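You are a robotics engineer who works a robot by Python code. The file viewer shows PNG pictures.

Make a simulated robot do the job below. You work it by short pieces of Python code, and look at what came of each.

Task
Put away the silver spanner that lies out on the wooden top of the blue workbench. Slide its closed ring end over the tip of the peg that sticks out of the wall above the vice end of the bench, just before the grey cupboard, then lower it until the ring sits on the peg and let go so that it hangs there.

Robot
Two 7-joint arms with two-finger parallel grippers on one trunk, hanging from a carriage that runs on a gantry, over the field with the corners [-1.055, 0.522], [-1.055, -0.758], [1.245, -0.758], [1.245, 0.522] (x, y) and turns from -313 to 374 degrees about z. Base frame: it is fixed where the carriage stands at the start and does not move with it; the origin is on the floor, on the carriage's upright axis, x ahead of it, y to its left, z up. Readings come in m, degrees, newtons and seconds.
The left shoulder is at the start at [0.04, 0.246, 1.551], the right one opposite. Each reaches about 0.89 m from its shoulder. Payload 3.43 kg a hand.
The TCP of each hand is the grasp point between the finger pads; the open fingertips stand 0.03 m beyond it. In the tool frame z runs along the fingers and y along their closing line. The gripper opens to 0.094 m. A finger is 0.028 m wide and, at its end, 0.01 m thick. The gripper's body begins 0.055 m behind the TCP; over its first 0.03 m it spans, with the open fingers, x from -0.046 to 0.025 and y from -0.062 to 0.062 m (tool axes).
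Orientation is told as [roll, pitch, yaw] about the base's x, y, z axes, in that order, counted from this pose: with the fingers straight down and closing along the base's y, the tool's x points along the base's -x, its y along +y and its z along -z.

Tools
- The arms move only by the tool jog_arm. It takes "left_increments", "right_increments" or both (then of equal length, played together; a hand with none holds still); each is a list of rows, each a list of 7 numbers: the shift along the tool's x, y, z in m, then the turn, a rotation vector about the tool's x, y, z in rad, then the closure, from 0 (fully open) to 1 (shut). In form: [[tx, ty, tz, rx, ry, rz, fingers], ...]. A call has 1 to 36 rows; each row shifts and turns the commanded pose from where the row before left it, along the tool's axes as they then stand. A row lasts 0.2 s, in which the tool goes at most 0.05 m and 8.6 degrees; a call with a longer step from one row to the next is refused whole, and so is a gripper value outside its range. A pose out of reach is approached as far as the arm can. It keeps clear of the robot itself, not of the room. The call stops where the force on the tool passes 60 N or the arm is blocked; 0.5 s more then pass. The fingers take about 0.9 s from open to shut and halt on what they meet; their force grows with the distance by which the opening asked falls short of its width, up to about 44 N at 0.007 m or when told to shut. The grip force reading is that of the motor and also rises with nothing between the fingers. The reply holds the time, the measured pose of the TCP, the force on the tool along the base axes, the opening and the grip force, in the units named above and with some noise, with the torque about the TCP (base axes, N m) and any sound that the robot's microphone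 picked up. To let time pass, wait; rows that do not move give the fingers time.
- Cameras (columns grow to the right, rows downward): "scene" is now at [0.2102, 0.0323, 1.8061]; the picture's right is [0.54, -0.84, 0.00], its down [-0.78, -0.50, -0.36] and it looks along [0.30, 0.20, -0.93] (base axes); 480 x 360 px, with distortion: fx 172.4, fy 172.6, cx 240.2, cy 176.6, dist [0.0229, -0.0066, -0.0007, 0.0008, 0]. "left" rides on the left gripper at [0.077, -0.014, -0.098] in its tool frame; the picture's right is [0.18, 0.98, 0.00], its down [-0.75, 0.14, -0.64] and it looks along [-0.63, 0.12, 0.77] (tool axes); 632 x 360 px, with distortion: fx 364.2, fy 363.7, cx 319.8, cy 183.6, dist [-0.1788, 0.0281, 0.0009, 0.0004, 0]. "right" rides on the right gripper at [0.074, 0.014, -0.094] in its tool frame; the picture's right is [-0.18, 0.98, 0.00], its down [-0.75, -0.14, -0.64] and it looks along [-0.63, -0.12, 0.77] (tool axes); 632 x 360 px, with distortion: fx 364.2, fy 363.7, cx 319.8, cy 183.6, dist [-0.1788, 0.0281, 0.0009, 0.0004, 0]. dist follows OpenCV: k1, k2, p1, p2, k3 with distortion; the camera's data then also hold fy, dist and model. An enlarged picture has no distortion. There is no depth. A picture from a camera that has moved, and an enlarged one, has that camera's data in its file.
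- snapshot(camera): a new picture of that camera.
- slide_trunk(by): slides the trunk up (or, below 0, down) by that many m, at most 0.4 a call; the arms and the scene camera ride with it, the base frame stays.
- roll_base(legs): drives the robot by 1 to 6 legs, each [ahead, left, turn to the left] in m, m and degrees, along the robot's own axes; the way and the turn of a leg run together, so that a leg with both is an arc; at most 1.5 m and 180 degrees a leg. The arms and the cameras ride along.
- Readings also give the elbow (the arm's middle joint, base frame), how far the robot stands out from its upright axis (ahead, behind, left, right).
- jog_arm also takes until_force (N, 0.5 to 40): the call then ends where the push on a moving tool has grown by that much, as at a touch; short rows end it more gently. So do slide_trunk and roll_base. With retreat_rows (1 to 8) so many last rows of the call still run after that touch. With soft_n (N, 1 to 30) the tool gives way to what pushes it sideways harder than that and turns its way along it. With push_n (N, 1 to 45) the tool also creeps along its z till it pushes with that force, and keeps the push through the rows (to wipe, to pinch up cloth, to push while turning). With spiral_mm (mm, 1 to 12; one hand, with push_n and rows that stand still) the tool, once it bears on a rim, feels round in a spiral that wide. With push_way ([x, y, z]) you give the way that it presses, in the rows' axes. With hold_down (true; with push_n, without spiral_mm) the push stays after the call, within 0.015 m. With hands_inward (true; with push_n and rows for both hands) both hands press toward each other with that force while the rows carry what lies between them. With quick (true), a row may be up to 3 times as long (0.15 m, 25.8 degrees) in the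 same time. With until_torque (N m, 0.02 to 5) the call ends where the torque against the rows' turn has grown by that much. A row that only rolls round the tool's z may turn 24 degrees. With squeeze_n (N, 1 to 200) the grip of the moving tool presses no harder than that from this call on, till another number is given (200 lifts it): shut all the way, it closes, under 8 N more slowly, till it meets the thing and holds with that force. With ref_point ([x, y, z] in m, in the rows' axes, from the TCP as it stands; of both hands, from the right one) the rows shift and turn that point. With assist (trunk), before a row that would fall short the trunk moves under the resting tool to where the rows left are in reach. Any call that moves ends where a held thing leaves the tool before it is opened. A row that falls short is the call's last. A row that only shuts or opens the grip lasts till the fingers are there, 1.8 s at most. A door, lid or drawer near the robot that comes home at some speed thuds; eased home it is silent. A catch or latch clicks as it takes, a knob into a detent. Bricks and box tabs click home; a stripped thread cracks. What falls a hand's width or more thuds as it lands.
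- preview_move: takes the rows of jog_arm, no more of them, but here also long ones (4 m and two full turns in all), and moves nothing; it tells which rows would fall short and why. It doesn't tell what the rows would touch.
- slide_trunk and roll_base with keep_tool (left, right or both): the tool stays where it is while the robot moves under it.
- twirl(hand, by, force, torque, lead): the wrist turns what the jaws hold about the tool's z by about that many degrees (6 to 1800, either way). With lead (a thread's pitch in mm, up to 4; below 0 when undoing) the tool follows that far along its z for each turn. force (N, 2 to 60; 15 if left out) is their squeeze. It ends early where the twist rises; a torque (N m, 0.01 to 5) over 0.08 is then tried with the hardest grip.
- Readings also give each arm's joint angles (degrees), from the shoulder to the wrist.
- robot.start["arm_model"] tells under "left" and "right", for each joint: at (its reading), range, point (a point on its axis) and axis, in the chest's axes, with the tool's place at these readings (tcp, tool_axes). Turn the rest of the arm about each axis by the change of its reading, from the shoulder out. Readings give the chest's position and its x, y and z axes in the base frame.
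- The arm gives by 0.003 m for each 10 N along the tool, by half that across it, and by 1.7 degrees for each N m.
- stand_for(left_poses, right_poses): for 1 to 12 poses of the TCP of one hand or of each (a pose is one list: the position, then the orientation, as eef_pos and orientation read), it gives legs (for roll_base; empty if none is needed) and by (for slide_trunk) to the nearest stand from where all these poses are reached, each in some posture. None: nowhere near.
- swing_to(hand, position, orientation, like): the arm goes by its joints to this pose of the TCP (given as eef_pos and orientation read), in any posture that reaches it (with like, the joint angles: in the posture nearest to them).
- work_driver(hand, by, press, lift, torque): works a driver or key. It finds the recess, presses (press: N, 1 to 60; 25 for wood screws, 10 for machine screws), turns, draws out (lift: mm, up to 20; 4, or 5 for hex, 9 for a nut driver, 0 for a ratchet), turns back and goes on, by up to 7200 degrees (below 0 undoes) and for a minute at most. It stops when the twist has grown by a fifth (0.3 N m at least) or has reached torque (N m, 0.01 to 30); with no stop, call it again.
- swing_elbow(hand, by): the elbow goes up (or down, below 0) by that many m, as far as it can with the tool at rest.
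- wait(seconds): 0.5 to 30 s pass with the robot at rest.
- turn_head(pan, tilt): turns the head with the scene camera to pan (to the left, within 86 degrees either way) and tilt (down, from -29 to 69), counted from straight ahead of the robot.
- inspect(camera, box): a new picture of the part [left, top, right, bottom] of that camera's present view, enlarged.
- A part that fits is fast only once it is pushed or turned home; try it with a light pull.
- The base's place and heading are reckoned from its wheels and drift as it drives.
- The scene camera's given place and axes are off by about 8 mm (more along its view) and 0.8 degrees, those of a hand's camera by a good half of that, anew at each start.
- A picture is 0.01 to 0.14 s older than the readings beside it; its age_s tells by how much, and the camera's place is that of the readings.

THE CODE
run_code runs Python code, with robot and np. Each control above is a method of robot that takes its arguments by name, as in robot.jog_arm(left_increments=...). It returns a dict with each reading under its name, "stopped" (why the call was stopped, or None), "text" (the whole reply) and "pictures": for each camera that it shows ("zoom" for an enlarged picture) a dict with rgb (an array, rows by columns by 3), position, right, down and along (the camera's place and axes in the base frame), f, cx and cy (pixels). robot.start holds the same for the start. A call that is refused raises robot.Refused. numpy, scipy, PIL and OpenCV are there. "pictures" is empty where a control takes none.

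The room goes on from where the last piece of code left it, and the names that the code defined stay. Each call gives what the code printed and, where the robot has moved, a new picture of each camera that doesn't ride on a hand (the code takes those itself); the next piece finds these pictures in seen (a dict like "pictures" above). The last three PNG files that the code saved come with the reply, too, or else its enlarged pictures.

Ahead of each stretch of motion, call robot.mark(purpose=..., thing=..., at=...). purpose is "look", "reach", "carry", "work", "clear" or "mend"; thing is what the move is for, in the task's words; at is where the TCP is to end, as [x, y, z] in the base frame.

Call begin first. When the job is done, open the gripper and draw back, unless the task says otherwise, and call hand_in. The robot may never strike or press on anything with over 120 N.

Request:
begin()

```text
The code runs in /workdir/runs/start0.
t: 0.0
left_eef_pos: [0.3536, 0.2999, 1.0673]
left_orientation: [0.0, 0.0, 0.0]
left_wrist_force: [-0.2, 0.3, 0.2]
left_wrist_torque: [-0.01, -0.02, 0.0]
left_opening: 0.0938
left_grasp_force: 0.0
left_joint angles: [-12.2, -1.7, 8.9, 114.3, 1.3, -101.9, -10.4]
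left_elbow: [-0.0033, 0.2409, 1.2133]
right_eef_pos: [0.5865, -0.0017, 1.0916]
right_orientation: [0.0, 0.1, 0.0]
right_wrist_force: [0.2, -0.6, 0.1]
right_wrist_torque: [-0.04, 0.0, 0.01]
right_opening: 0.0938
right_grasp_force: 0.1
right_joint angles: [36.4, -14.8, -19.2, 52.3, -0.3, -91.2, 24.4]
right_elbow: [0.2558, -0.1494, 1.3064]
trunk travel left (down, up): [-0.704, 0.077]
robot x, y, heading: [0.0021, -0.002, 0.3]
stands out: [0.638, 0.094, 0.361, 0.316]
chest position: [0.0001, -0.0005, 1.5513]
chest axes: [[1.0, 0.0, 0.0], [0.0, 1.0, 0.0], [0.0, 0.0, 1.0]]
head pan, tilt: [32.8, 68.8]
at 0 s; pictures: scene
```

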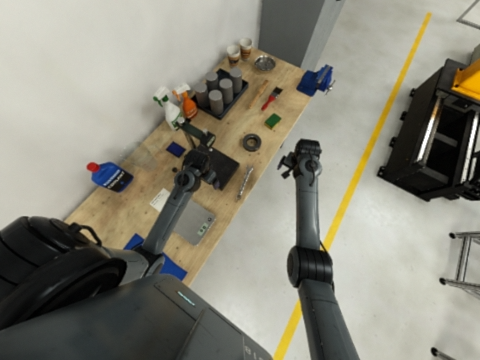

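```python
print(robot.start.keys())
p=robot.start['pictures']['scene']
print({k:v for k,v in p.items() if k!='rgb'})
print(robot.start['arm_model'])
from PIL import Image
r=robot.inspect(camera='scene',box=[200,140,290,210])
z=r['pictures']['zoom'];print({k:v for k,v in z.items() if k!='rgb'},z['rgb'].shape)
r2=robot.inspect(camera='scene',box=[160,0,360,150])
Image.fromarray(p['rgb']).resize((1440,1080),Image.LANCZOS).save('a.png')
Image.fromarray(z['rgb']).save('b.png')
Image.fromarray(r2['pictures']['zoom']['rgb']).save('c.png')
```

```text
dict_keys(['stopped', 'text', 't', 'left_eef_pos', 'left_orientation', 'left_wrist_force', 'left_wrist_torque', 'left_opening', 'left_grasp_force', 'left_joint angles', 'left_elbow', 'right_eef_pos', 'right_orientation', 'right_wrist_force', 'right_wrist_torque', 'right_opening', 'right_grasp_force', 'right_joint angles', 'right_elbow', 'trunk travel left (down, up)', 'robot x, y, heading', 'stands out', 'chest position', 'chest axes', 'head pan, tilt', 'pictures', 'arm_model'])
{'position': array([0.2102, 0.0323, 1.8061]), 'right': array([ 0.5411, -0.841 ,  0.    ]), 'down': array([-0.7838, -0.5043, -0.3624]), 'along': array([ 0.3047,  0.1961, -0.932 ]), 'f': 172.4, 'cx': 240.2, 'cy': 176.6, 'fy': 172.6, 'dist': array([ 0.0229, -0.0066, -0.0007,  0.0008,  0.    ]), 'model': 'radial', 'age_s': 0.123}
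{'left': {'at': [-12.23, -1.66, 8.91, 114.26, 1.33, -101.92, -10.35], 'range': [[-66.0, 170.0], [-23.0, 147.0], [-147.0, 147.0], [2.0, 144.0], [-84.0, 84.0], [-115.0, 115.0], [-172.0, 172.0]], 'point': [[0.04, 0.1732, 0.0], [0.04, 0.2462, 0.0], [0.0185, 0.2432, -0.0993], [-0.0016, 0.2412, -0.3376], [0.2783, 0.2857, -0.3097], [0.3535, 0.2995, -0.2936], [0.3535, 0.2995, -0.3486]], 'axis': [[0.0, -1.0, 0.0], [0.9773, 0.0, -0.2118], [0.2117, 0.029, 0.9769], [0.1575, -0.9875, -0.0048], [-0.2033, -0.0372, 0.9784], [0.1799, -0.9837, 0.0], [-0.0001, -0.0001, 1.0]], 'slides': [False, False, False, False, False, False, False], 'tcp': [0.3536, 0.2995, -0.4836], 'tool_axes': [[-1.0, -0.0002, -0.0001], [-0.0002, 1.0, 0.0001], [0.0001, 0.0001, -1.0]]}, 'right': {'at': [36.38, -14.84, -19.23, 52.3, -0.3, -91.2, 24.41], 'range': [[-66.0, 170.0], [-23.0, 147.0], [-147.0, 147.0], [2.0, 144.0], [-84.0, 84.0], [-115.0, 115.0], [-172.0, 172.0]], 'point': [[0.04, -0.1732, 0.0], [0.04, -0.2462, 0.0], [0.0983, -0.2202, -0.0791], [0.2565, -0.1495, -0.244], [0.5154, -0.0336, -0.2693], [0.5865, -0.0013, -0.2677], [0.5866, -0.0014, -0.3227]], 'axis': [[0.0, -1.0, 0.0], [-0.8051, 0.0, -0.5932], [0.5734, 0.256, -0.7782], [0.4085, -0.9127, 0.0007], [0.0195, 0.0079, -0.9998], [0.4133, -0.9106, 0.0008], [0.0004, -0.0007, -1.0]], 'slides': [False, False, False, False, False, False, False], 'tcp': [0.5866, -0.0015, -0.4577], 'tool_axes': [[-1.0, -0.0001, -0.0004], [-0.0001, 1.0, -0.0007], [0.0004, -0.0007, -1.0]]}}
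{'position': array([0.2102, 0.0323, 1.8061]), 'right': array([ 0.5411, -0.841 ,  0.    ]), 'down': array([-0.7838, -0.5043, -0.3624]), 'along': array([ 0.3047,  0.1961, -0.932 ]), 'f': 885.2, 'cx': 215.6, 'cy': 187.2, 'age_s': 0.123} (358, 480, 3)
at 0 s; pictures: a.png, b.png, c.png
```

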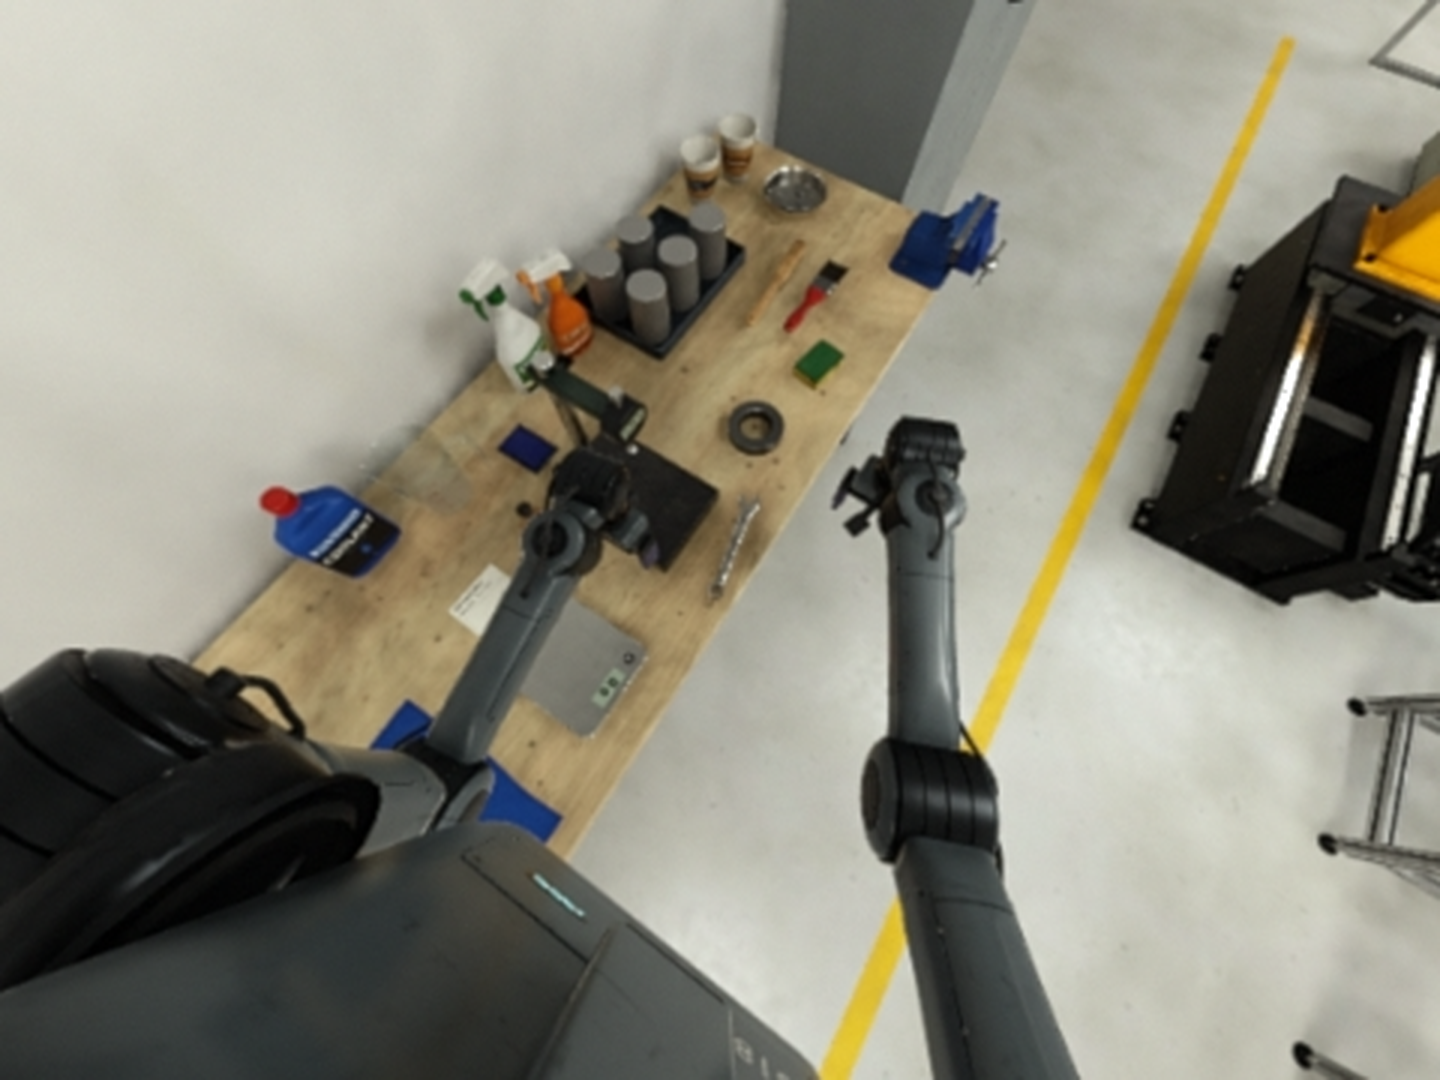

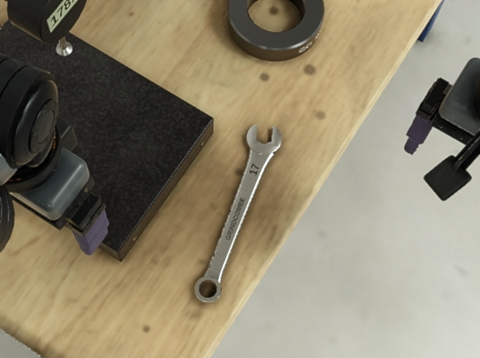

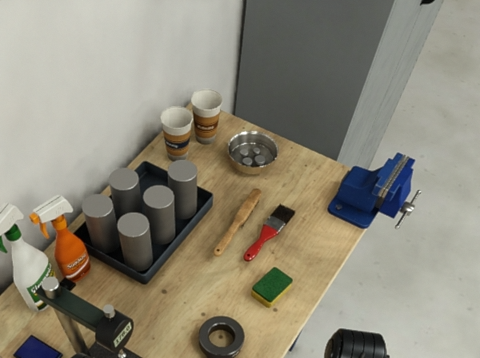

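```python
import cv2
from scipy.spatial.transform import Rotation as Rot
PICS={}
def save(p,name,scale=1):
    im=Image.fromarray(p['rgb'])
    if scale!=1: im=im.resize((int(im.width*scale),int(im.height*scale)),Image.BICUBIC)
    im.save(name+'.png'); PICS[name]=p
def zoom(cam,box,name,scale=2):
    p=robot.inspect(camera=cam,box=[float(b) for b in box])['pictures']['zoom']; save(p,name,scale); return p
def snap(cam,name,scale=2):
    p=robot.snapshot(camera=cam)['pictures'][cam]; save(p,name,scale); return p
def ray(p,u,v):
    K=np.array([[p['f'],0,p['cx']],[0,p.get('fy',p['f']),p['cy']],[0,0,1.]])
    d=p.get('dist',None)
    if d is None: x,y=(u-p['cx'])/p['f'],(v-p['cy'])/p.get('fy',p['f'])
    else: x,y=cv2.undistortPointsIter(np.array([[[u,v]]],float),K,np.array(d,float),None,None,(3,100,1e-10))[0,0]
    w=np.array(p['right'])*x+np.array(p['down'])*y+np.array(p['along'])
    return np.array(p['position']),w/np.linalg.norm(w)
def proj(p,X):
    X=np.atleast_2d(X)-np.array(p['position'])
    c=np.stack([X@np.array(p['right']),X@np.array(p['down']),X@np.array(p['along'])],1)
    K=np.array([[p['f'],0,p['cx']],[0,p.get('fy',p['f']),p['cy']],[0,0,1.]])
    d=p.get('dist',np.zeros(5))
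    return cv2.projectPoints(c,np.zeros(3),np.zeros(3),K,np.array(d,float))[0][:,0]
def onz(p,u,v,z):
    o,w=ray(p,u,v); return o+w*(z-o[2])/w[2]
def tri(rs):
    A=np.zeros((3,3));b=np.zeros(3)
    for o,w in rs:
        M=np.eye(3)-np.outer(w,w);A+=M;b+=M@o
    X=np.linalg.solve(A,b)
    return X,[float(np.linalg.norm(np.cross(X-o,w))) for o,w in rs]
np.set_printoptions(precision=4,suppress=True)
PICS['s0']=p
zoom('scene',[215,160,275,205],'s0z')
snap('left','l0');snap('right','r0')
for k in ['s0z','l0','r0']: print(k,{a:b for a,b in PICS[k].items() if a!='rgb'})
```

```text
s0z {'position': array([0.2102, 0.0323, 1.8061]), 'right': array([ 0.5411, -0.841 ,  0.    ]), 'down': array([-0.7838, -0.5043, -0.3624]), 'along': array([ 0.3047,  0.1961, -0.932 ]), 'f': 1374.1, 'cx': 201.7, 'cy': 132.1, 'age_s': 0.123}
l0 {'position': array([0.275 , 0.2838, 1.1647]), 'right': array([-0.1846,  0.9828,  0.0002]), 'down': array([0.7528, 0.1412, 0.6429]), 'along': array([ 0.6319,  0.1188, -0.7659]), 'f': 364.2, 'cx': 319.8, 'cy': 183.6, 'fy': 363.7, 'dist': array([-0.1788,  0.0281,  0.0009,  0.0004,  0.    ]), 'model': 'radial', 'age_s': 0.105}
r0 {'position': array([0.5137, 0.0126, 1.1879]), 'right': array([0.1825, 0.9832, 0.0011]), 'down': array([ 0.7525, -0.1404,  0.6433]), 'along': array([ 0.6327, -0.1166, -0.7655]), 'f': 364.2, 'cx': 319.8, 'cy': 183.6, 'fy': 363.7, 'dist': array([-0.1788,  0.0281,  0.0009,  0.0004,  0.    ]), 'model': 'radial', 'age_s': 0.122}
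at 0 s; pictures: s0z.png, l0.png, r0.png
```

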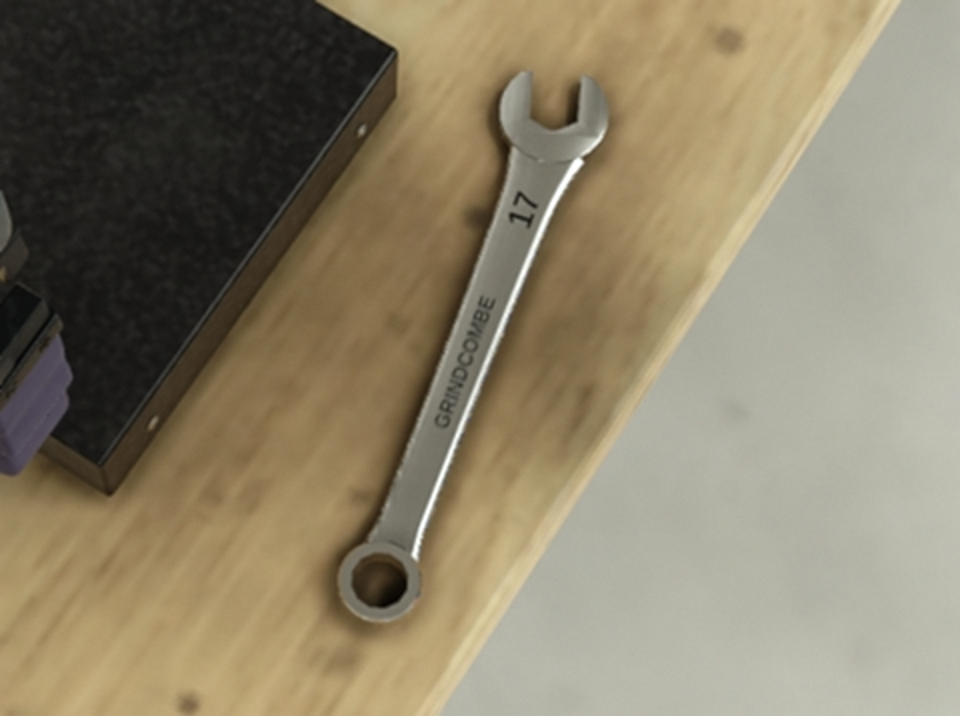

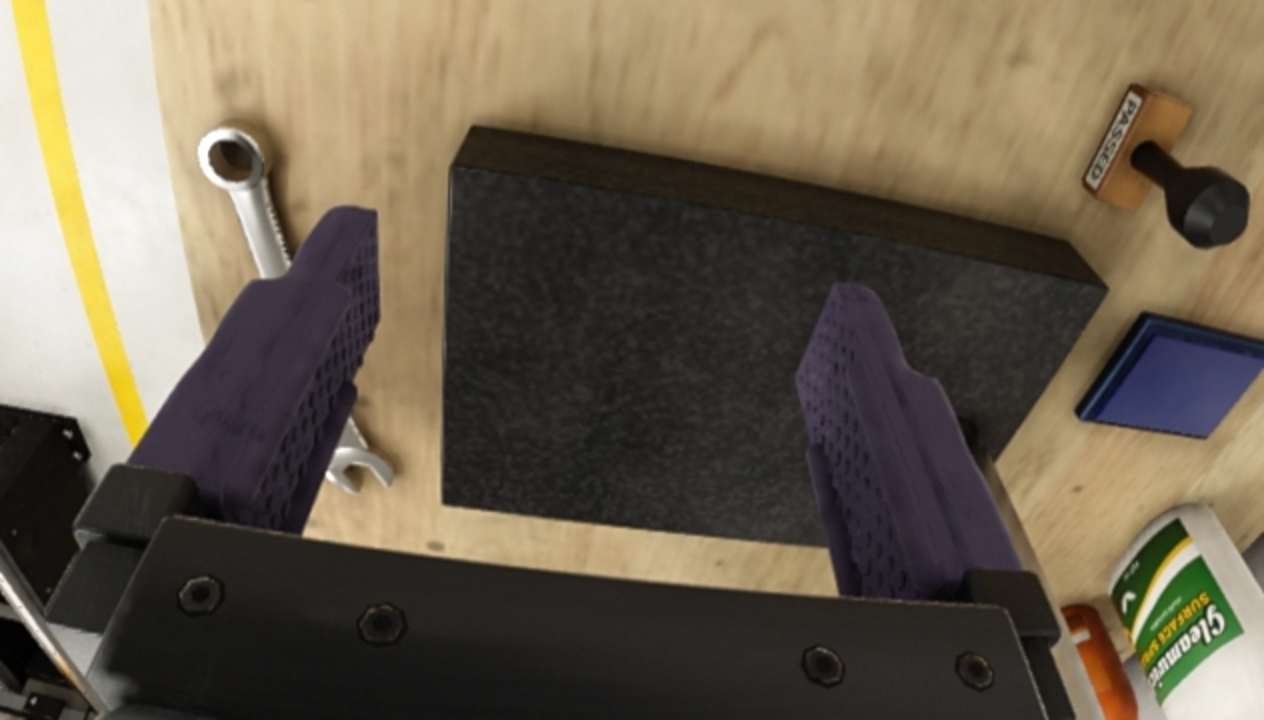

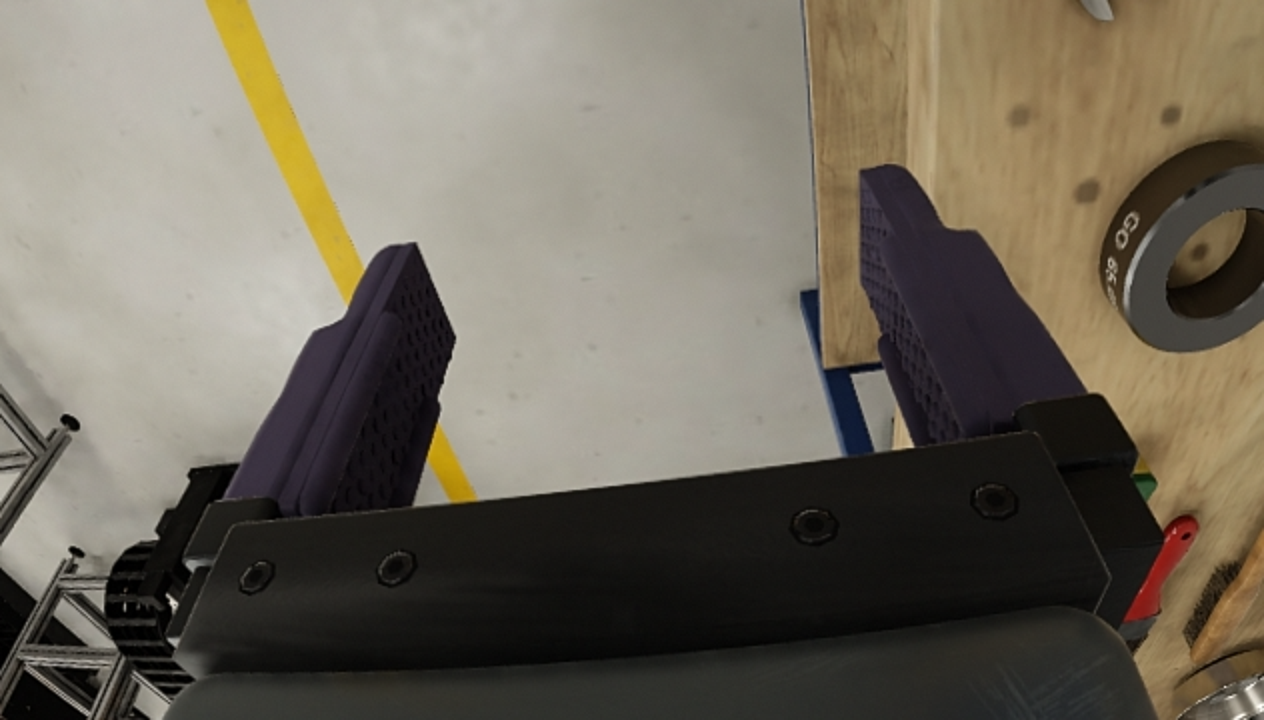

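```python
zoom('left',[60,40,220,140],'l0z');zoom('left',[130,180,270,290],'l0z2');zoom('right',[450,0,632,120],'r0z')
```

```text
at 0 s; pictures: l0z.png, l0z2.png, r0z.png
```

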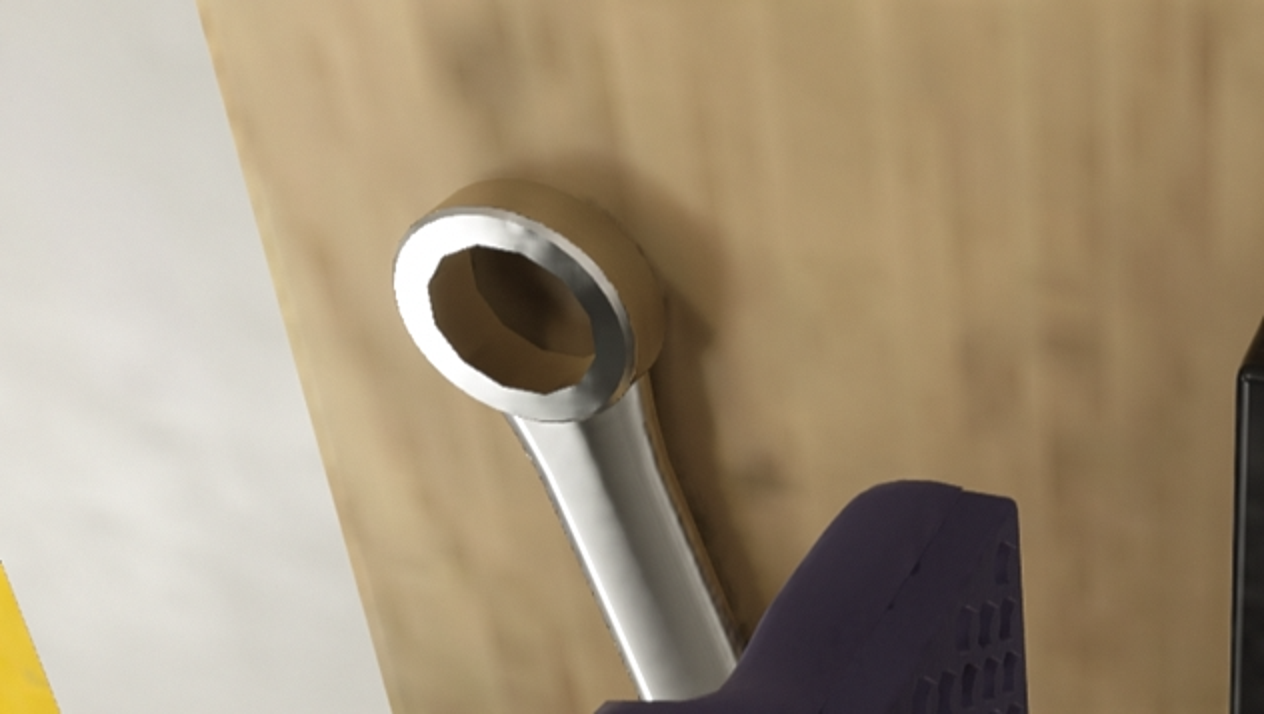

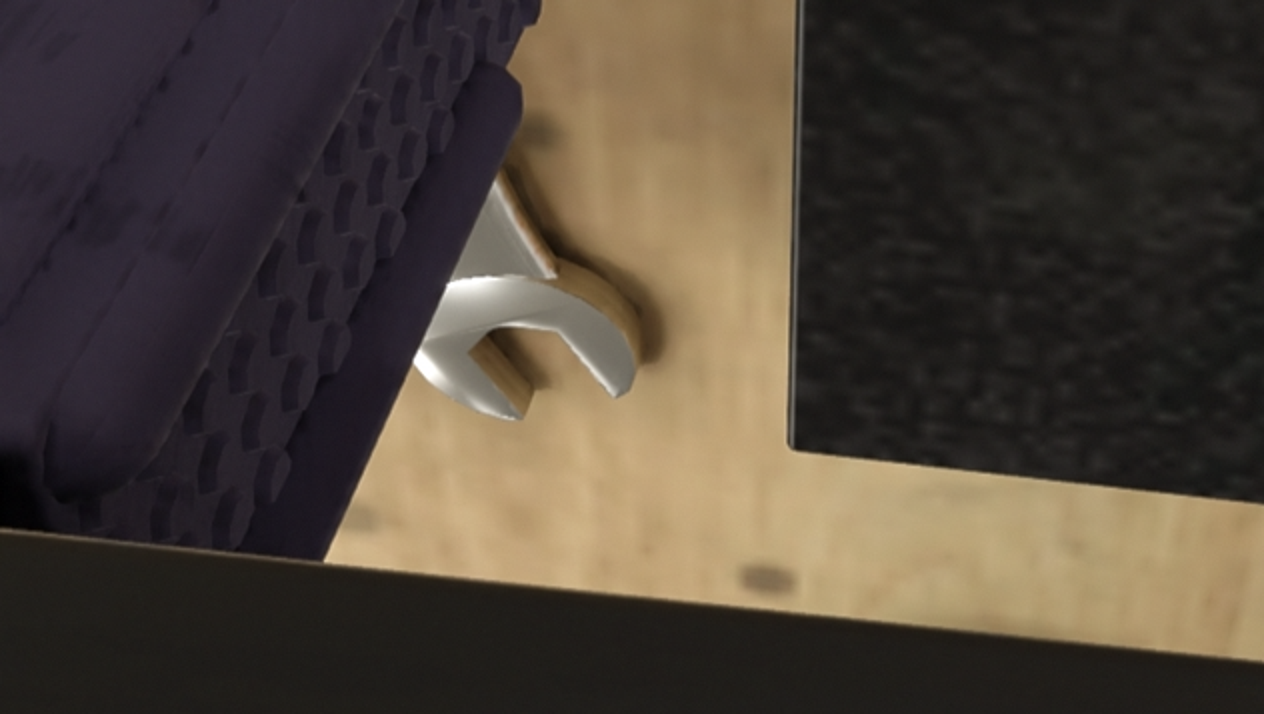

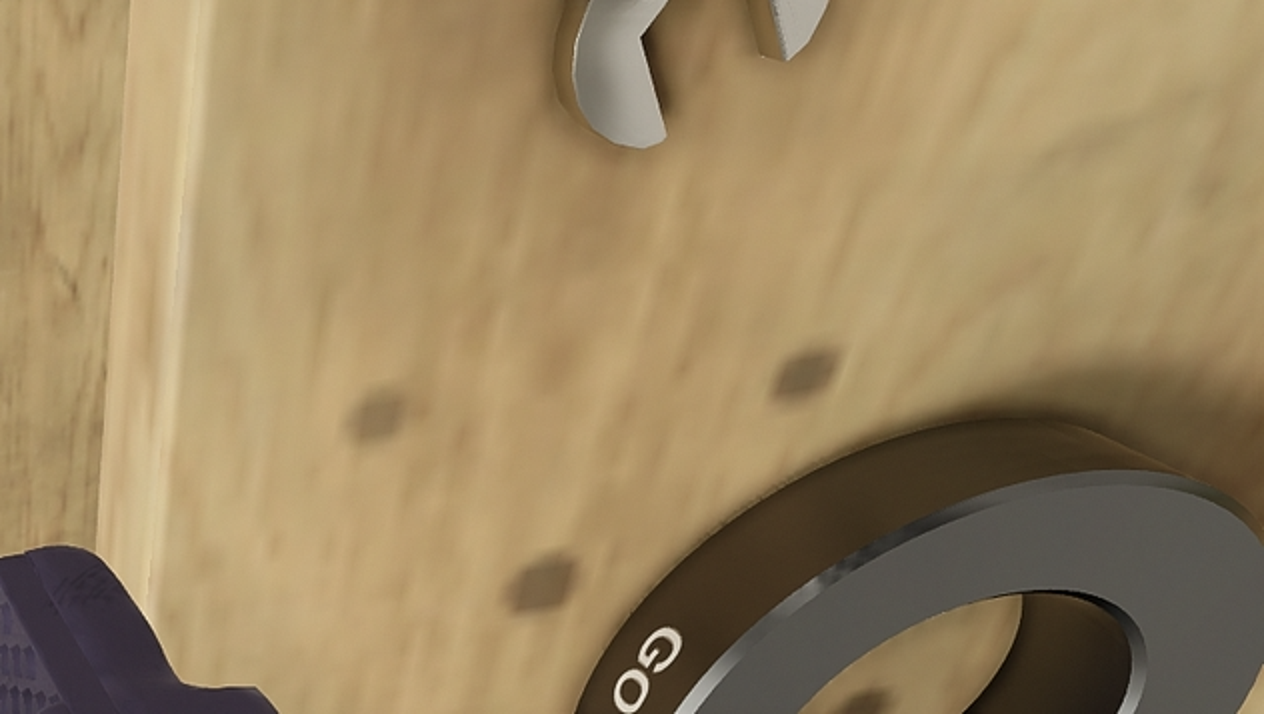

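```python
def R2(n,u,v,s=2): return ray(PICS[n],(u+0.5)/s-0.5,(v+0.5)/s-0.5)
print('ring',tri([R2('s0z',379,581),R2('l0z',511,319)]))
print('jaw left tip',tri([R2('s0z',531,72),R2('l0z2',617,398),R2('r0z',787,60)]), tri([R2('l0z2',617,398),R2('r0z',787,60)]))
print('jaw right tip',tri([R2('s0z',583,76),R2('l0z2',521,418),R2('r0z',666,137)]), tri([R2('l0z2',521,418),R2('r0z',666,137)]))
print('jaw right corner',tri([R2('s0z',577,123),R2('l0z2',469,351),R2('r0z',641,37)]), tri([R2('l0z2',469,351),R2('r0z',641,37)]))
print('knot',tri([R2('l0z2',767,579),R2('r0z',805,374)]))
print('knot2',tri([R2('s0z',729,40),R2('r0z',377,416)]))
robot.mark(purpose='look',thing='the peg in the wall',at=robot.start['right_eef_pos'])
r=robot.turn_head(pan=33,tilt=30)
print(r['text'])
save(r['pictures']['scene'],'s1',3)
```

```text
ring (array([0.3956, 0.1614, 0.9396]), [0.0011546623149557005, 0.0011546623149556565])
jaw left tip (array([0.5918, 0.2102, 0.9102]), [0.012367512238077222, 0.0061304879313932685, 0.007580694220335574]) (array([0.5938, 0.203 , 0.9095]), [0.0012843586372124696, 0.0012843586372123872])
jaw right tip (array([0.5995, 0.1935, 0.9116]), [0.012139861366360924, 0.005816762407508014, 0.007484672897446845]) (array([0.6014, 0.1866, 0.9106]), [0.0010577723695324671, 0.0010577723695323763])
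jaw right corner (array([0.5834, 0.1859, 0.9112]), [0.012191712465041847, 0.00577658878081905, 0.007644991234753124]) (array([0.5859, 0.1788, 0.9101]), [0.0008217621831288402, 0.0008217621831287907])
knot (array([0.6497, 0.2277, 0.9038]), [0.001954250626709859, 0.0019542506267099277])
knot2 (array([0.6681, 0.1784, 0.8485]), [0.0012358154374818053, 0.0012358154374818857])
t: 1.4
left_eef_pos: [0.3536, 0.2999, 1.0673]
left_orientation: [0.0, 0.0, 0.0]
left_wrist_force: [0.8, 0.0, 0.0]
left_wrist_torque: [-0.01, -0.01, 0.01]
left_opening: 0.0938
left_grasp_force: 0.0
left_joint angles: [-12.2, -1.7, 8.9, 114.3, 1.3, -101.9, -10.4]
left_elbow: [-0.0033, 0.2409, 1.2133]
right_eef_pos: [0.5865, -0.0016, 1.0915]
right_orientation: [0.0, 0.1, 0.0]
right_wrist_force: [-0.4, -0.4, 0.2]
right_wrist_torque: [0.02, 0.02, 0.04]
right_opening: 0.0938
right_grasp_force: 0.1
right_joint angles: [36.4, -14.8, -19.2, 52.3, -0.3, -91.2, 24.4]
right_elbow: [0.2558, -0.1494, 1.3064]
trunk travel left (down, up): [-0.704, 0.077]
robot x, y, heading: [0.0021, -0.002, 0.3]
stands out: [0.638, 0.094, 0.361, 0.316]
chest position: [0.0001, -0.0005, 1.5513]
chest axes: [[1.0, 0.0, 0.0], [0.0, 1.0, 0.0], [0.0, 0.0, 1.0]]
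head pan, tilt: [33.0, 30.1]
Traceback (most recent call last):
  File "code4", line 11, in <module>
    save(r['pictures']['scene'],'s1',3)
         ~~~~~~~~~~~~~^^^^^^^^^
KeyError: 'scene'
at 1 s; pictures: scene
```

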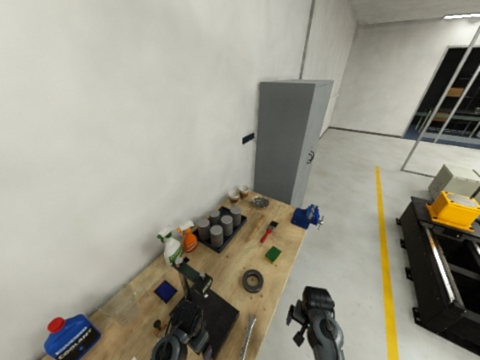

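```python
snap('scene','s1',3)
zoom('scene',[218,118,278,163],'s1z')
zoom('scene',[190,110,330,215],'s1z2')
for k in ['s1','s1z']: print(k,{a:b for a,b in PICS[k].items() if a!='rgb'})
```

```text
s1 {'position': array([0.2435, 0.0541, 1.862 ]), 'right': array([ 0.544 , -0.8391,  0.    ]), 'down': array([-0.4208, -0.2728, -0.8652]), 'along': array([ 0.726 ,  0.4706, -0.5015]), 'f': 172.4, 'cx': 240.2, 'cy': 176.6, 'fy': 172.6, 'dist': array([ 0.0229, -0.0066, -0.0007,  0.0008,  0.    ]), 'model': 'radial', 'age_s': 0.102}
s1z {'position': array([0.2435, 0.0541, 1.862 ]), 'right': array([ 0.544 , -0.8391,  0.    ]), 'down': array([-0.4208, -0.2728, -0.8652]), 'along': array([ 0.726 ,  0.4706, -0.5015]), 'f': 1379.1, 'cx': 177.8, 'cy': 466.5, 'age_s': 0.102}
at 1 s; pictures: s1.png, s1z.png, s1z2.png
```

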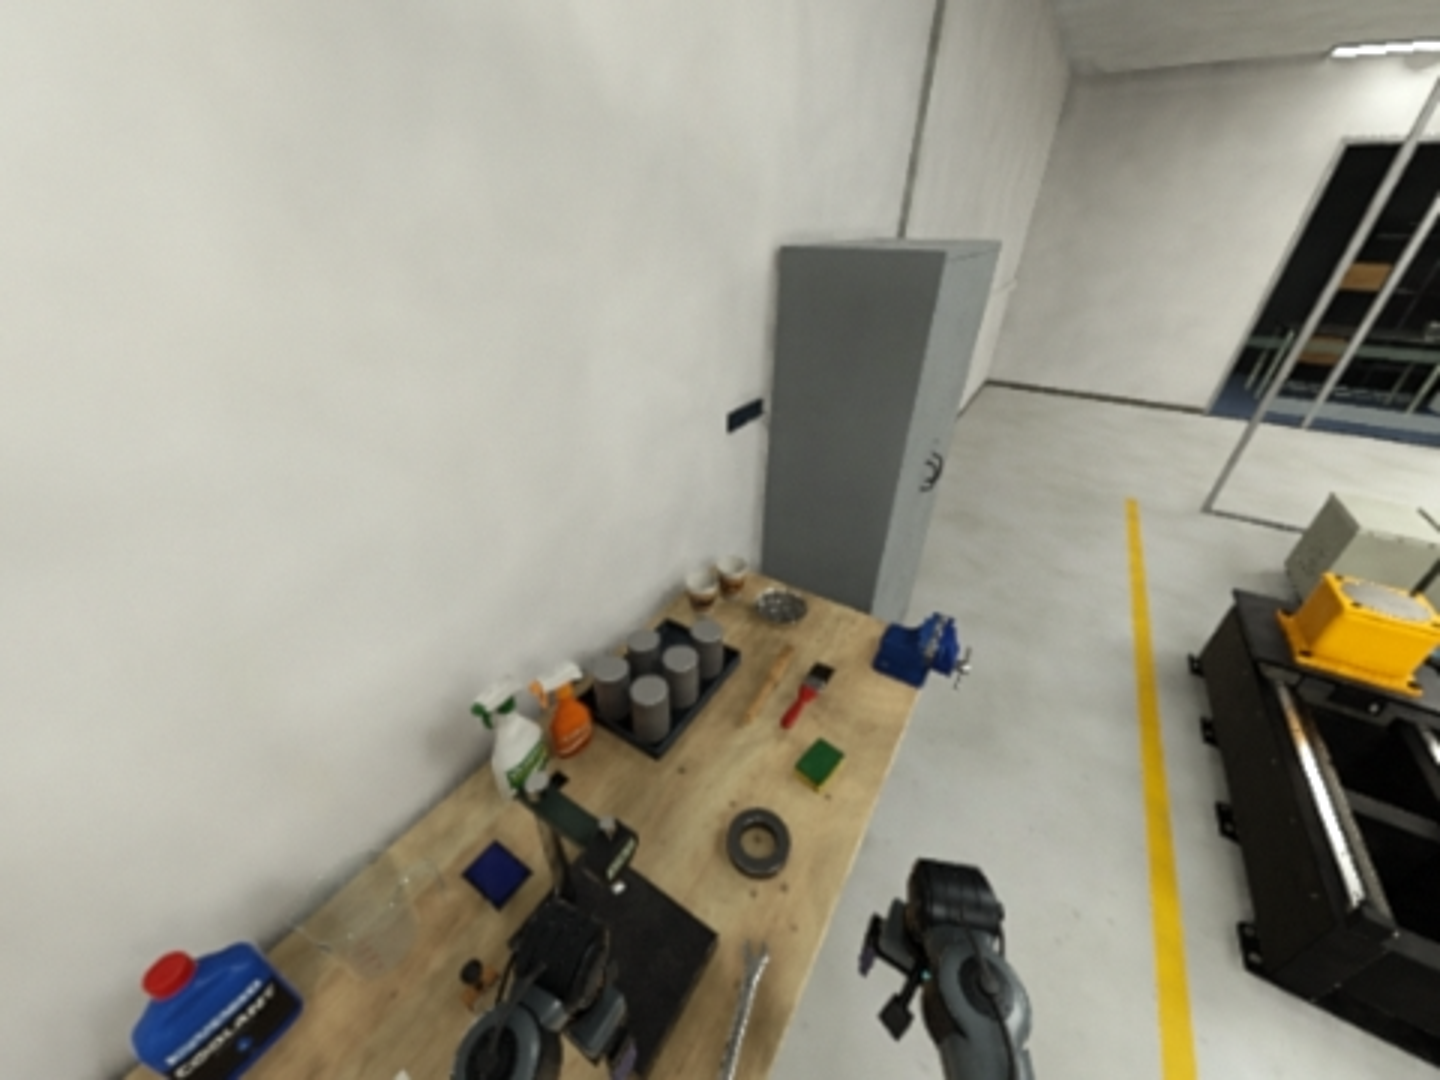

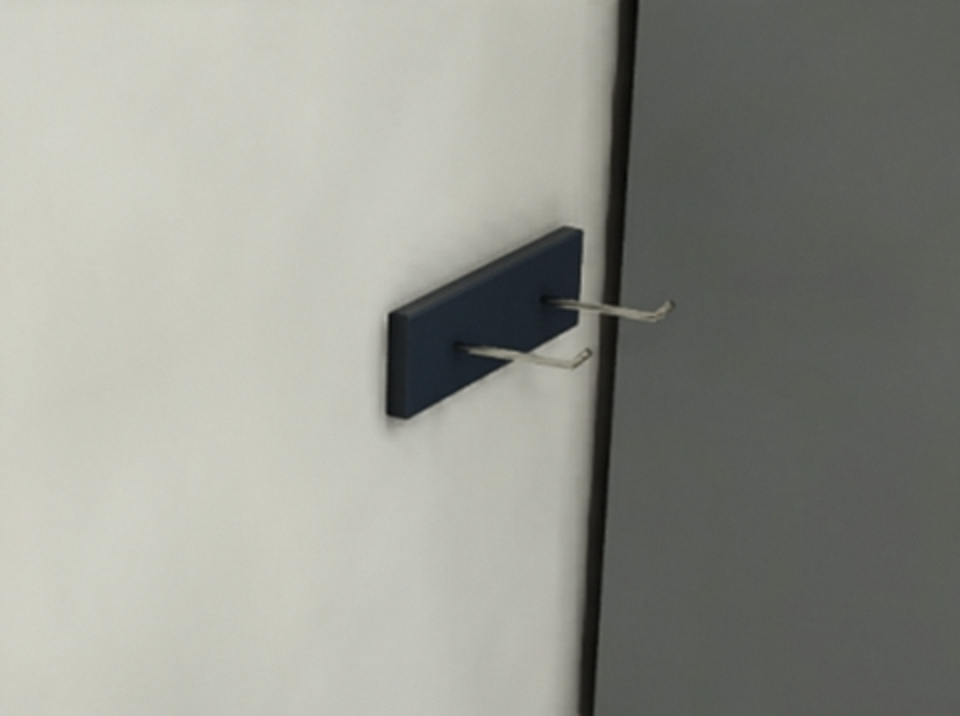

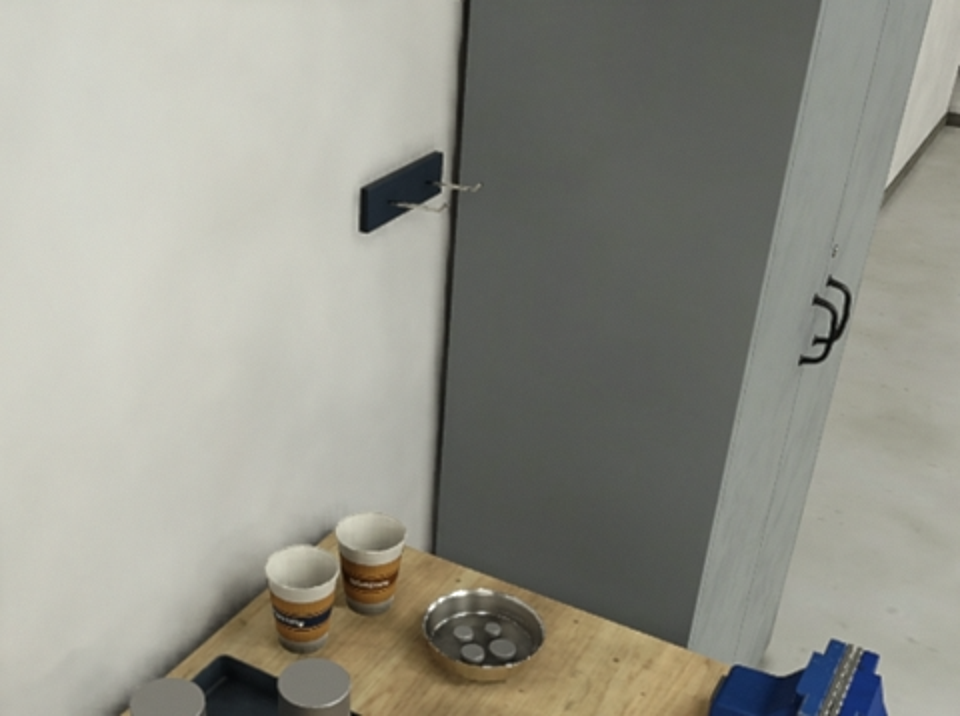

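```python
zoom('scene',[234,127,264,149],'s1z3')
def Z(n,u,v,z,s=2):
    o,w=R2(n,u,v,s); return o+w*(z-o[2])/w[2]
def Y(n,u,v,y,s=2):
    o,w=R2(n,u,v,s); return o+w*(y-o[1])/w[1]
for uv in [(125,1078),(485,765),(680,598),(875,617),(770,1078),(918,700)]:
    print(uv,Z('s1',*uv,0.903,3))
for y in [0.75,0.78,0.8,0.82,0.85]:
    print(y,[Y('s1z',*uv,y) for uv in [(388,313),(388,413),(459,347),(545,299),(582,231)]])
print('ring',Z('l0z',511,319,0.914),Z('s0z',379,581,0.914))
print('jaw',Z('l0z2',617,398,0.91),Z('s0z',531,72,0.91),Z('s0z',583,76,0.91))
print('block',[Z('s0z',*uv,0.903) for uv in [(110,495),(397,95)]])
```

```text
(125, 1078) [0.0159 0.8338 0.903 ]
(485, 765) [0.5553 0.8398 0.903 ]
(680, 598) [1.2242 0.8395 0.903 ]
(875, 617) [1.4578 0.3175 0.903 ]
(770, 1078) [0.4744 0.1293 0.903 ]
(918, 700) [1.2168 0.1339 0.903 ]
0.75 [array([1.3454, 0.75  , 1.4531]), array([1.3459, 0.75  , 1.4026]), array([1.413 , 0.75  , 1.4177]), array([1.5012, 0.75  , 1.4197]), array([1.5394, 0.75  , 1.4469])]
0.78 [array([1.3929, 0.78  , 1.4355]), array([1.3935, 0.78  , 1.3828]), array([1.4635, 0.78  , 1.3985]), array([1.5554, 0.78  , 1.4006]), array([1.5952, 0.78  , 1.429 ])]
0.8 [array([1.4246, 0.8   , 1.4237]), array([1.4251, 0.8   , 1.3696]), array([1.4971, 0.8   , 1.3857]), array([1.5915, 0.8   , 1.3879]), array([1.6325, 0.8   , 1.4171])]
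0.82 [array([1.4562, 0.82  , 1.412 ]), array([1.4568, 0.82  , 1.3564]), array([1.5307, 0.82  , 1.373 ]), array([1.6277, 0.82  , 1.3752]), array([1.6697, 0.82  , 1.4052])]
0.85 [array([1.5037, 0.85  , 1.3944]), array([1.5044, 0.85  , 1.3366]), array([1.5811, 0.85  , 1.3538]), array([1.6819, 0.85  , 1.3561]), array([1.7256, 0.85  , 1.3873])]
ring [0.408  0.1472 0.914 ] [0.4022 0.1658 0.914 ]
jaw [0.5949 0.2037 0.91  ] [0.5904 0.2226 0.91  ] [0.5992 0.2061 0.91  ]
block [array([0.3802, 0.2611, 0.903 ]), array([0.5594, 0.26  , 0.903 ])]
at 1 s; pictures: s1z3.png
```

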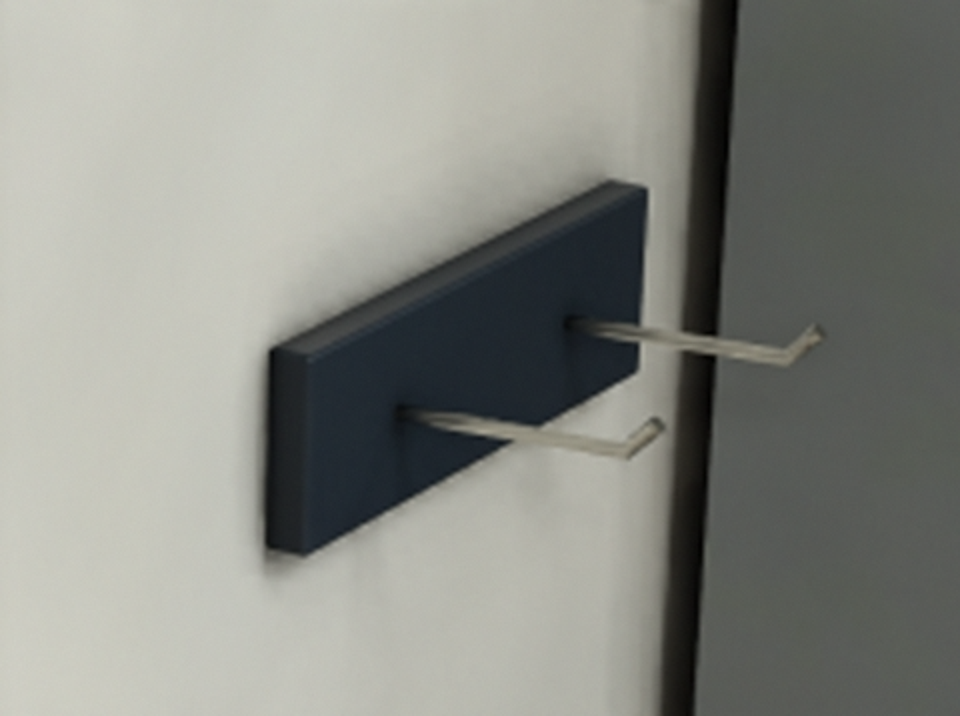

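```python
def Xp(n,u,v,x,s=2):
    o,w=R2(n,u,v,s); return o+w*(x-o[0])/w[0]
for uv in [(628,420),(645,410),(632,449),(615,395),(540,360)]: print(uv,Xp('s0',*uv,0.47,3))
print(tri([R2('s0',632,449,3),R2('s1',618,886,3)]))
print('vice', tri([R2('s0',993,263,3),R2('s1',965,667,3)]), [Z('s0',*uv,z,3) for uv,z in [((993,263),0.95),((997,205),1.02),((935,290),0.903),((892,266),0.903)]])
def Rm(o): return Rot.from_euler('xyz',o,degrees=True).as_matrix()@np.diag([-1.,1,-1])
def Om(R): return Rot.from_matrix(R@np.diag([-1.,1,-1])).as_euler('xyz',degrees=True)
P0=np.array(robot.start['left_eef_pos']);R0=Rm(robot.start['left_orientation'])
for x in [0.03,0.04,0.05,0.055]: print(x,proj(PICS['l0'],P0+R0@np.array([x,0,0.02])),proj(PICS['l0'],P0+R0@np.array([x,0,0.06])))
def Rh(t):
    t=np.radians(t); z=np.array([0,np.cos(t),-np.sin(t)]);x=np.array([0,np.sin(t),np.cos(t)]);return np.stack([x,np.cross(z,x),z],1)
print(Om(Rh(0)),Om(Rh(25)))
print(robot.stand_for(left_poses=[[1.55,0.68,1.38]+list(Om(Rh(25))),[1.55,0.78,1.32]+list(Om(Rh(1))),[1.55,0.65,1.32]+list(Om(Rh(1)))]))
zoom('scene',[140,235,300,355],'s1z4');zoom('scene',[275,190,345,242],'s1z5')
```

```text
(628, 420) [0.47   0.3487 1.2129]
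(645, 410) [0.47   0.3117 1.2652]
(632, 449) [0.47   0.3593 1.127 ]
(615, 395) [0.47   0.359  1.2601]
(540, 360) [0.47   0.4893 1.2393]
(array([0.4592, 0.3469, 1.154 ]), [0.000812203602346048, 0.0008122036023460606])
vice (array([1.3072, 0.0575, 0.9735]), [0.005333362454284774, 0.005333362454284719]) [array([1.3397, 0.0528, 0.95  ]), array([1.4046, 0.1074, 1.02  ]), array([1.257 , 0.1323, 0.903 ]), array([1.2703, 0.2461, 0.903 ])]
0.03 [[339.7667  76.7731]] [[335.5558  40.0724]]
0.04 [[346.2755  49.2023]] [[340.4565  17.6514]]
0.05 [[353.2856  19.5888]] [[345.6301  -5.8668]]
0.055 [[356.9746   4.0412]] [[348.3156 -18.0103]]
solution.py:74: UserWarning: Gimbal lock detected. Setting third angle to zero since it is not possible to uniquely determine all angles.
[90. 90.  0.] [  0.  65. -90.]
{'stopped': None, 'text': 'legs: [[1.05, 0.15, 0.0]]\nby: 0.0', 'legs': [[1.05, 0.15, 0.0]], 'by': 0.0, 'pictures': {}}
at 1 s; pictures: scene, s1z4.png, s1z5.png
```

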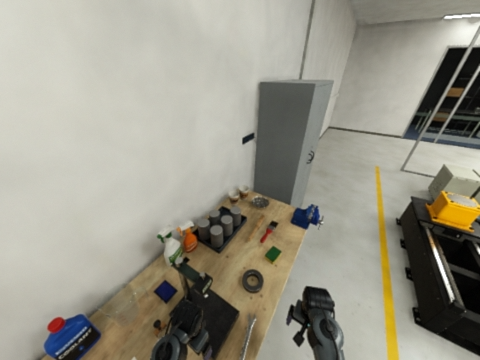

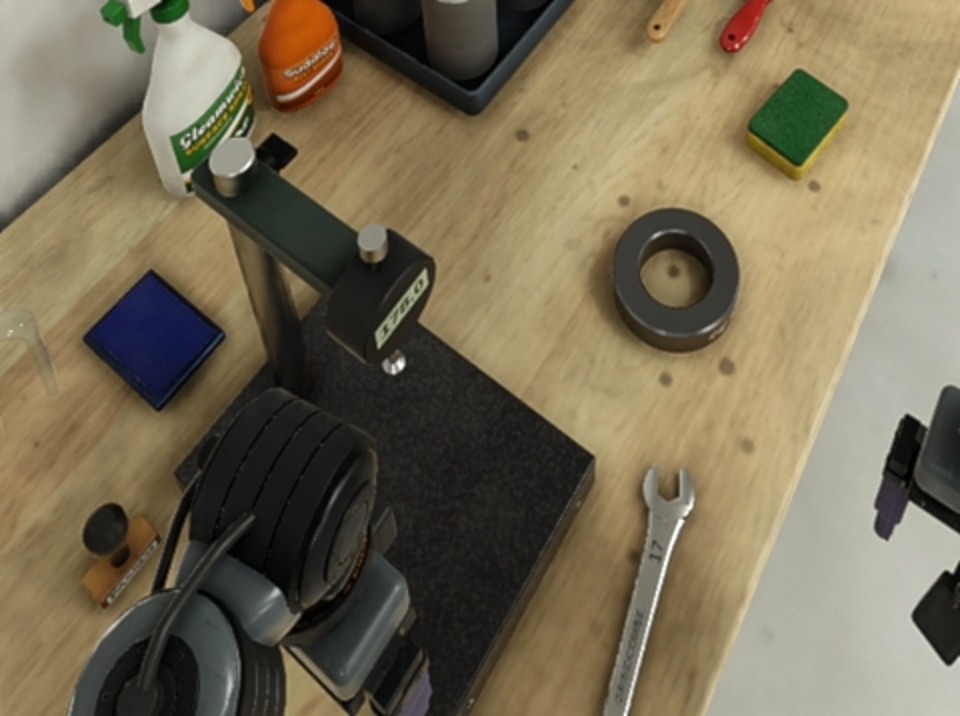

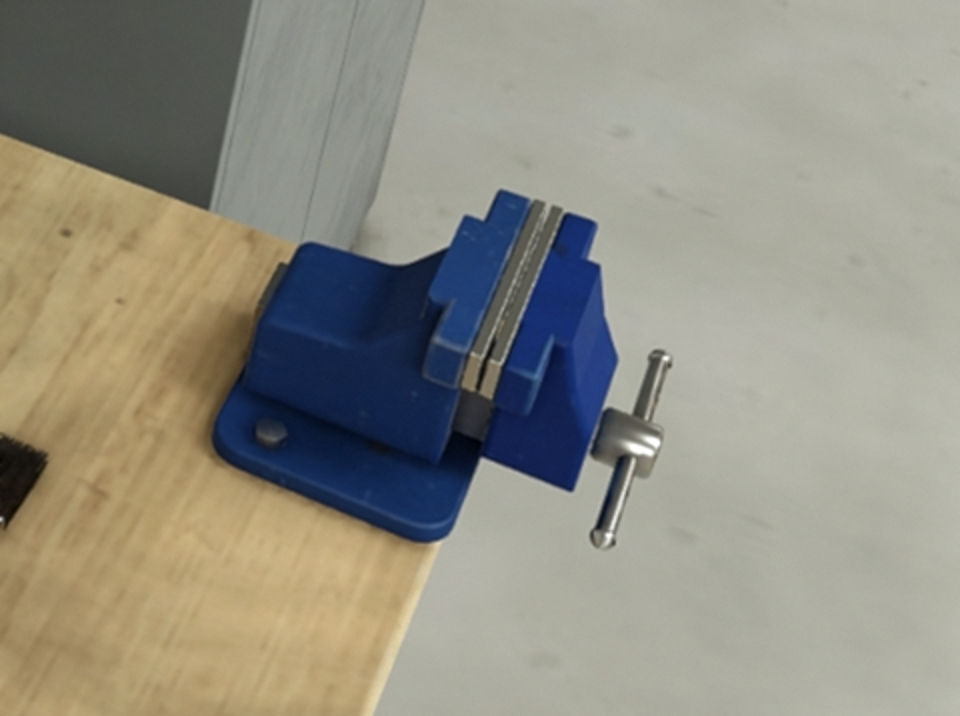

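```python
import warnings; warnings.filterwarnings('ignore')
from scipy.spatial.transform import Slerp
a=Z('s0z',396,540,0.91);b=Z('s0z',546,160,0.91);d=b-a;yaw=np.degrees(np.arctan2(d[1],d[0]));print(yaw)
ST={'r':r}
def cur():
    r=ST['r'];return np.array(r['left_eef_pos']),Rm(r['left_orientation'])
def rows_from(poses,grips,start=None):
    P,R=start if start is not None else cur();rows=[]
    for (Q,S),g in zip(poses,grips):
        rows.append([float(v) for v in list(R.T@(Q-P))+list(Rot.from_matrix(R.T@S).as_rotvec())+[g]]);P,R=Q,S
    return rows
def ease(n):
    t=np.arange(1,n+1)/n;return 0.35*t+0.65*(3*t**2-2*t**3)
def bez(pts,t):
    pts=[np.array(p,float) for p in pts]
    while len(pts)>1: pts=[(1-t)*a+t*b for a,b in zip(pts[:-1],pts[1:])]
    return pts[0]
def path(pts,R1,n,start=None):
    P,R=start if start is not None else cur()
    sl=Slerp([0,1],Rot.from_matrix([R,R1]))
    return [(bez([P]+pts,t),sl(min(t,1)).as_matrix()) for t in ease(n)]
def show(r,all=False):
    ST['r']=r
    print('\n'.join(l for l in r['text'].split('\n') if all or not l.startswith(('right_','chest axes','head','stands'))))
u=np.array([np.cos(np.radians(yaw)),np.sin(np.radians(yaw)),0])
G=np.array([0.407,0.148,0.985])+0.04*u
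poses=path([[0.37,0.17,1.06],G],Rm([0,0,yaw]),9)
rows=rows_from(poses,np.linspace(0.05,0.5,9))
pv=robot.preview_move(left_increments=rows);print(pv['text'])
robot.mark(purpose='reach',thing='the silver spanner',at=[float(G[0]),float(G[1]),0.935])
show(robot.jog_arm(left_increments=rows))
snap('left','l1');zoom('left',[230,0,440,120],'l1z');zoom('scene',[200,290,290,360],'s2z')
```

```text
11.890729645813765
every row is in reach
t: 3.7
left_eef_pos: [0.446, 0.1553, 0.9844]
left_orientation: [0.0, -0.3, 11.9]
left_wrist_force: [0.7, -0.3, 0.0]
left_wrist_torque: [0.02, 0.01, 0.0]
left_opening: 0.0468
left_grasp_force: 0.1
left_joint angles: [4.0, -1.2, -14.0, 84.3, 8.2, -88.3, 17.7]
left_elbow: [0.0944, 0.2351, 1.2146]
left joints allow a turn about the tool's z of: [350.0, -120.0]
trunk travel left (down, up): [-0.704, 0.077]
robot x, y, heading: [0.0021, -0.002, 0.3]
chest position: [0.0001, -0.0005, 1.5513]
at 4 s; pictures: scene, l1.png, l1z.png, s2z.png
```

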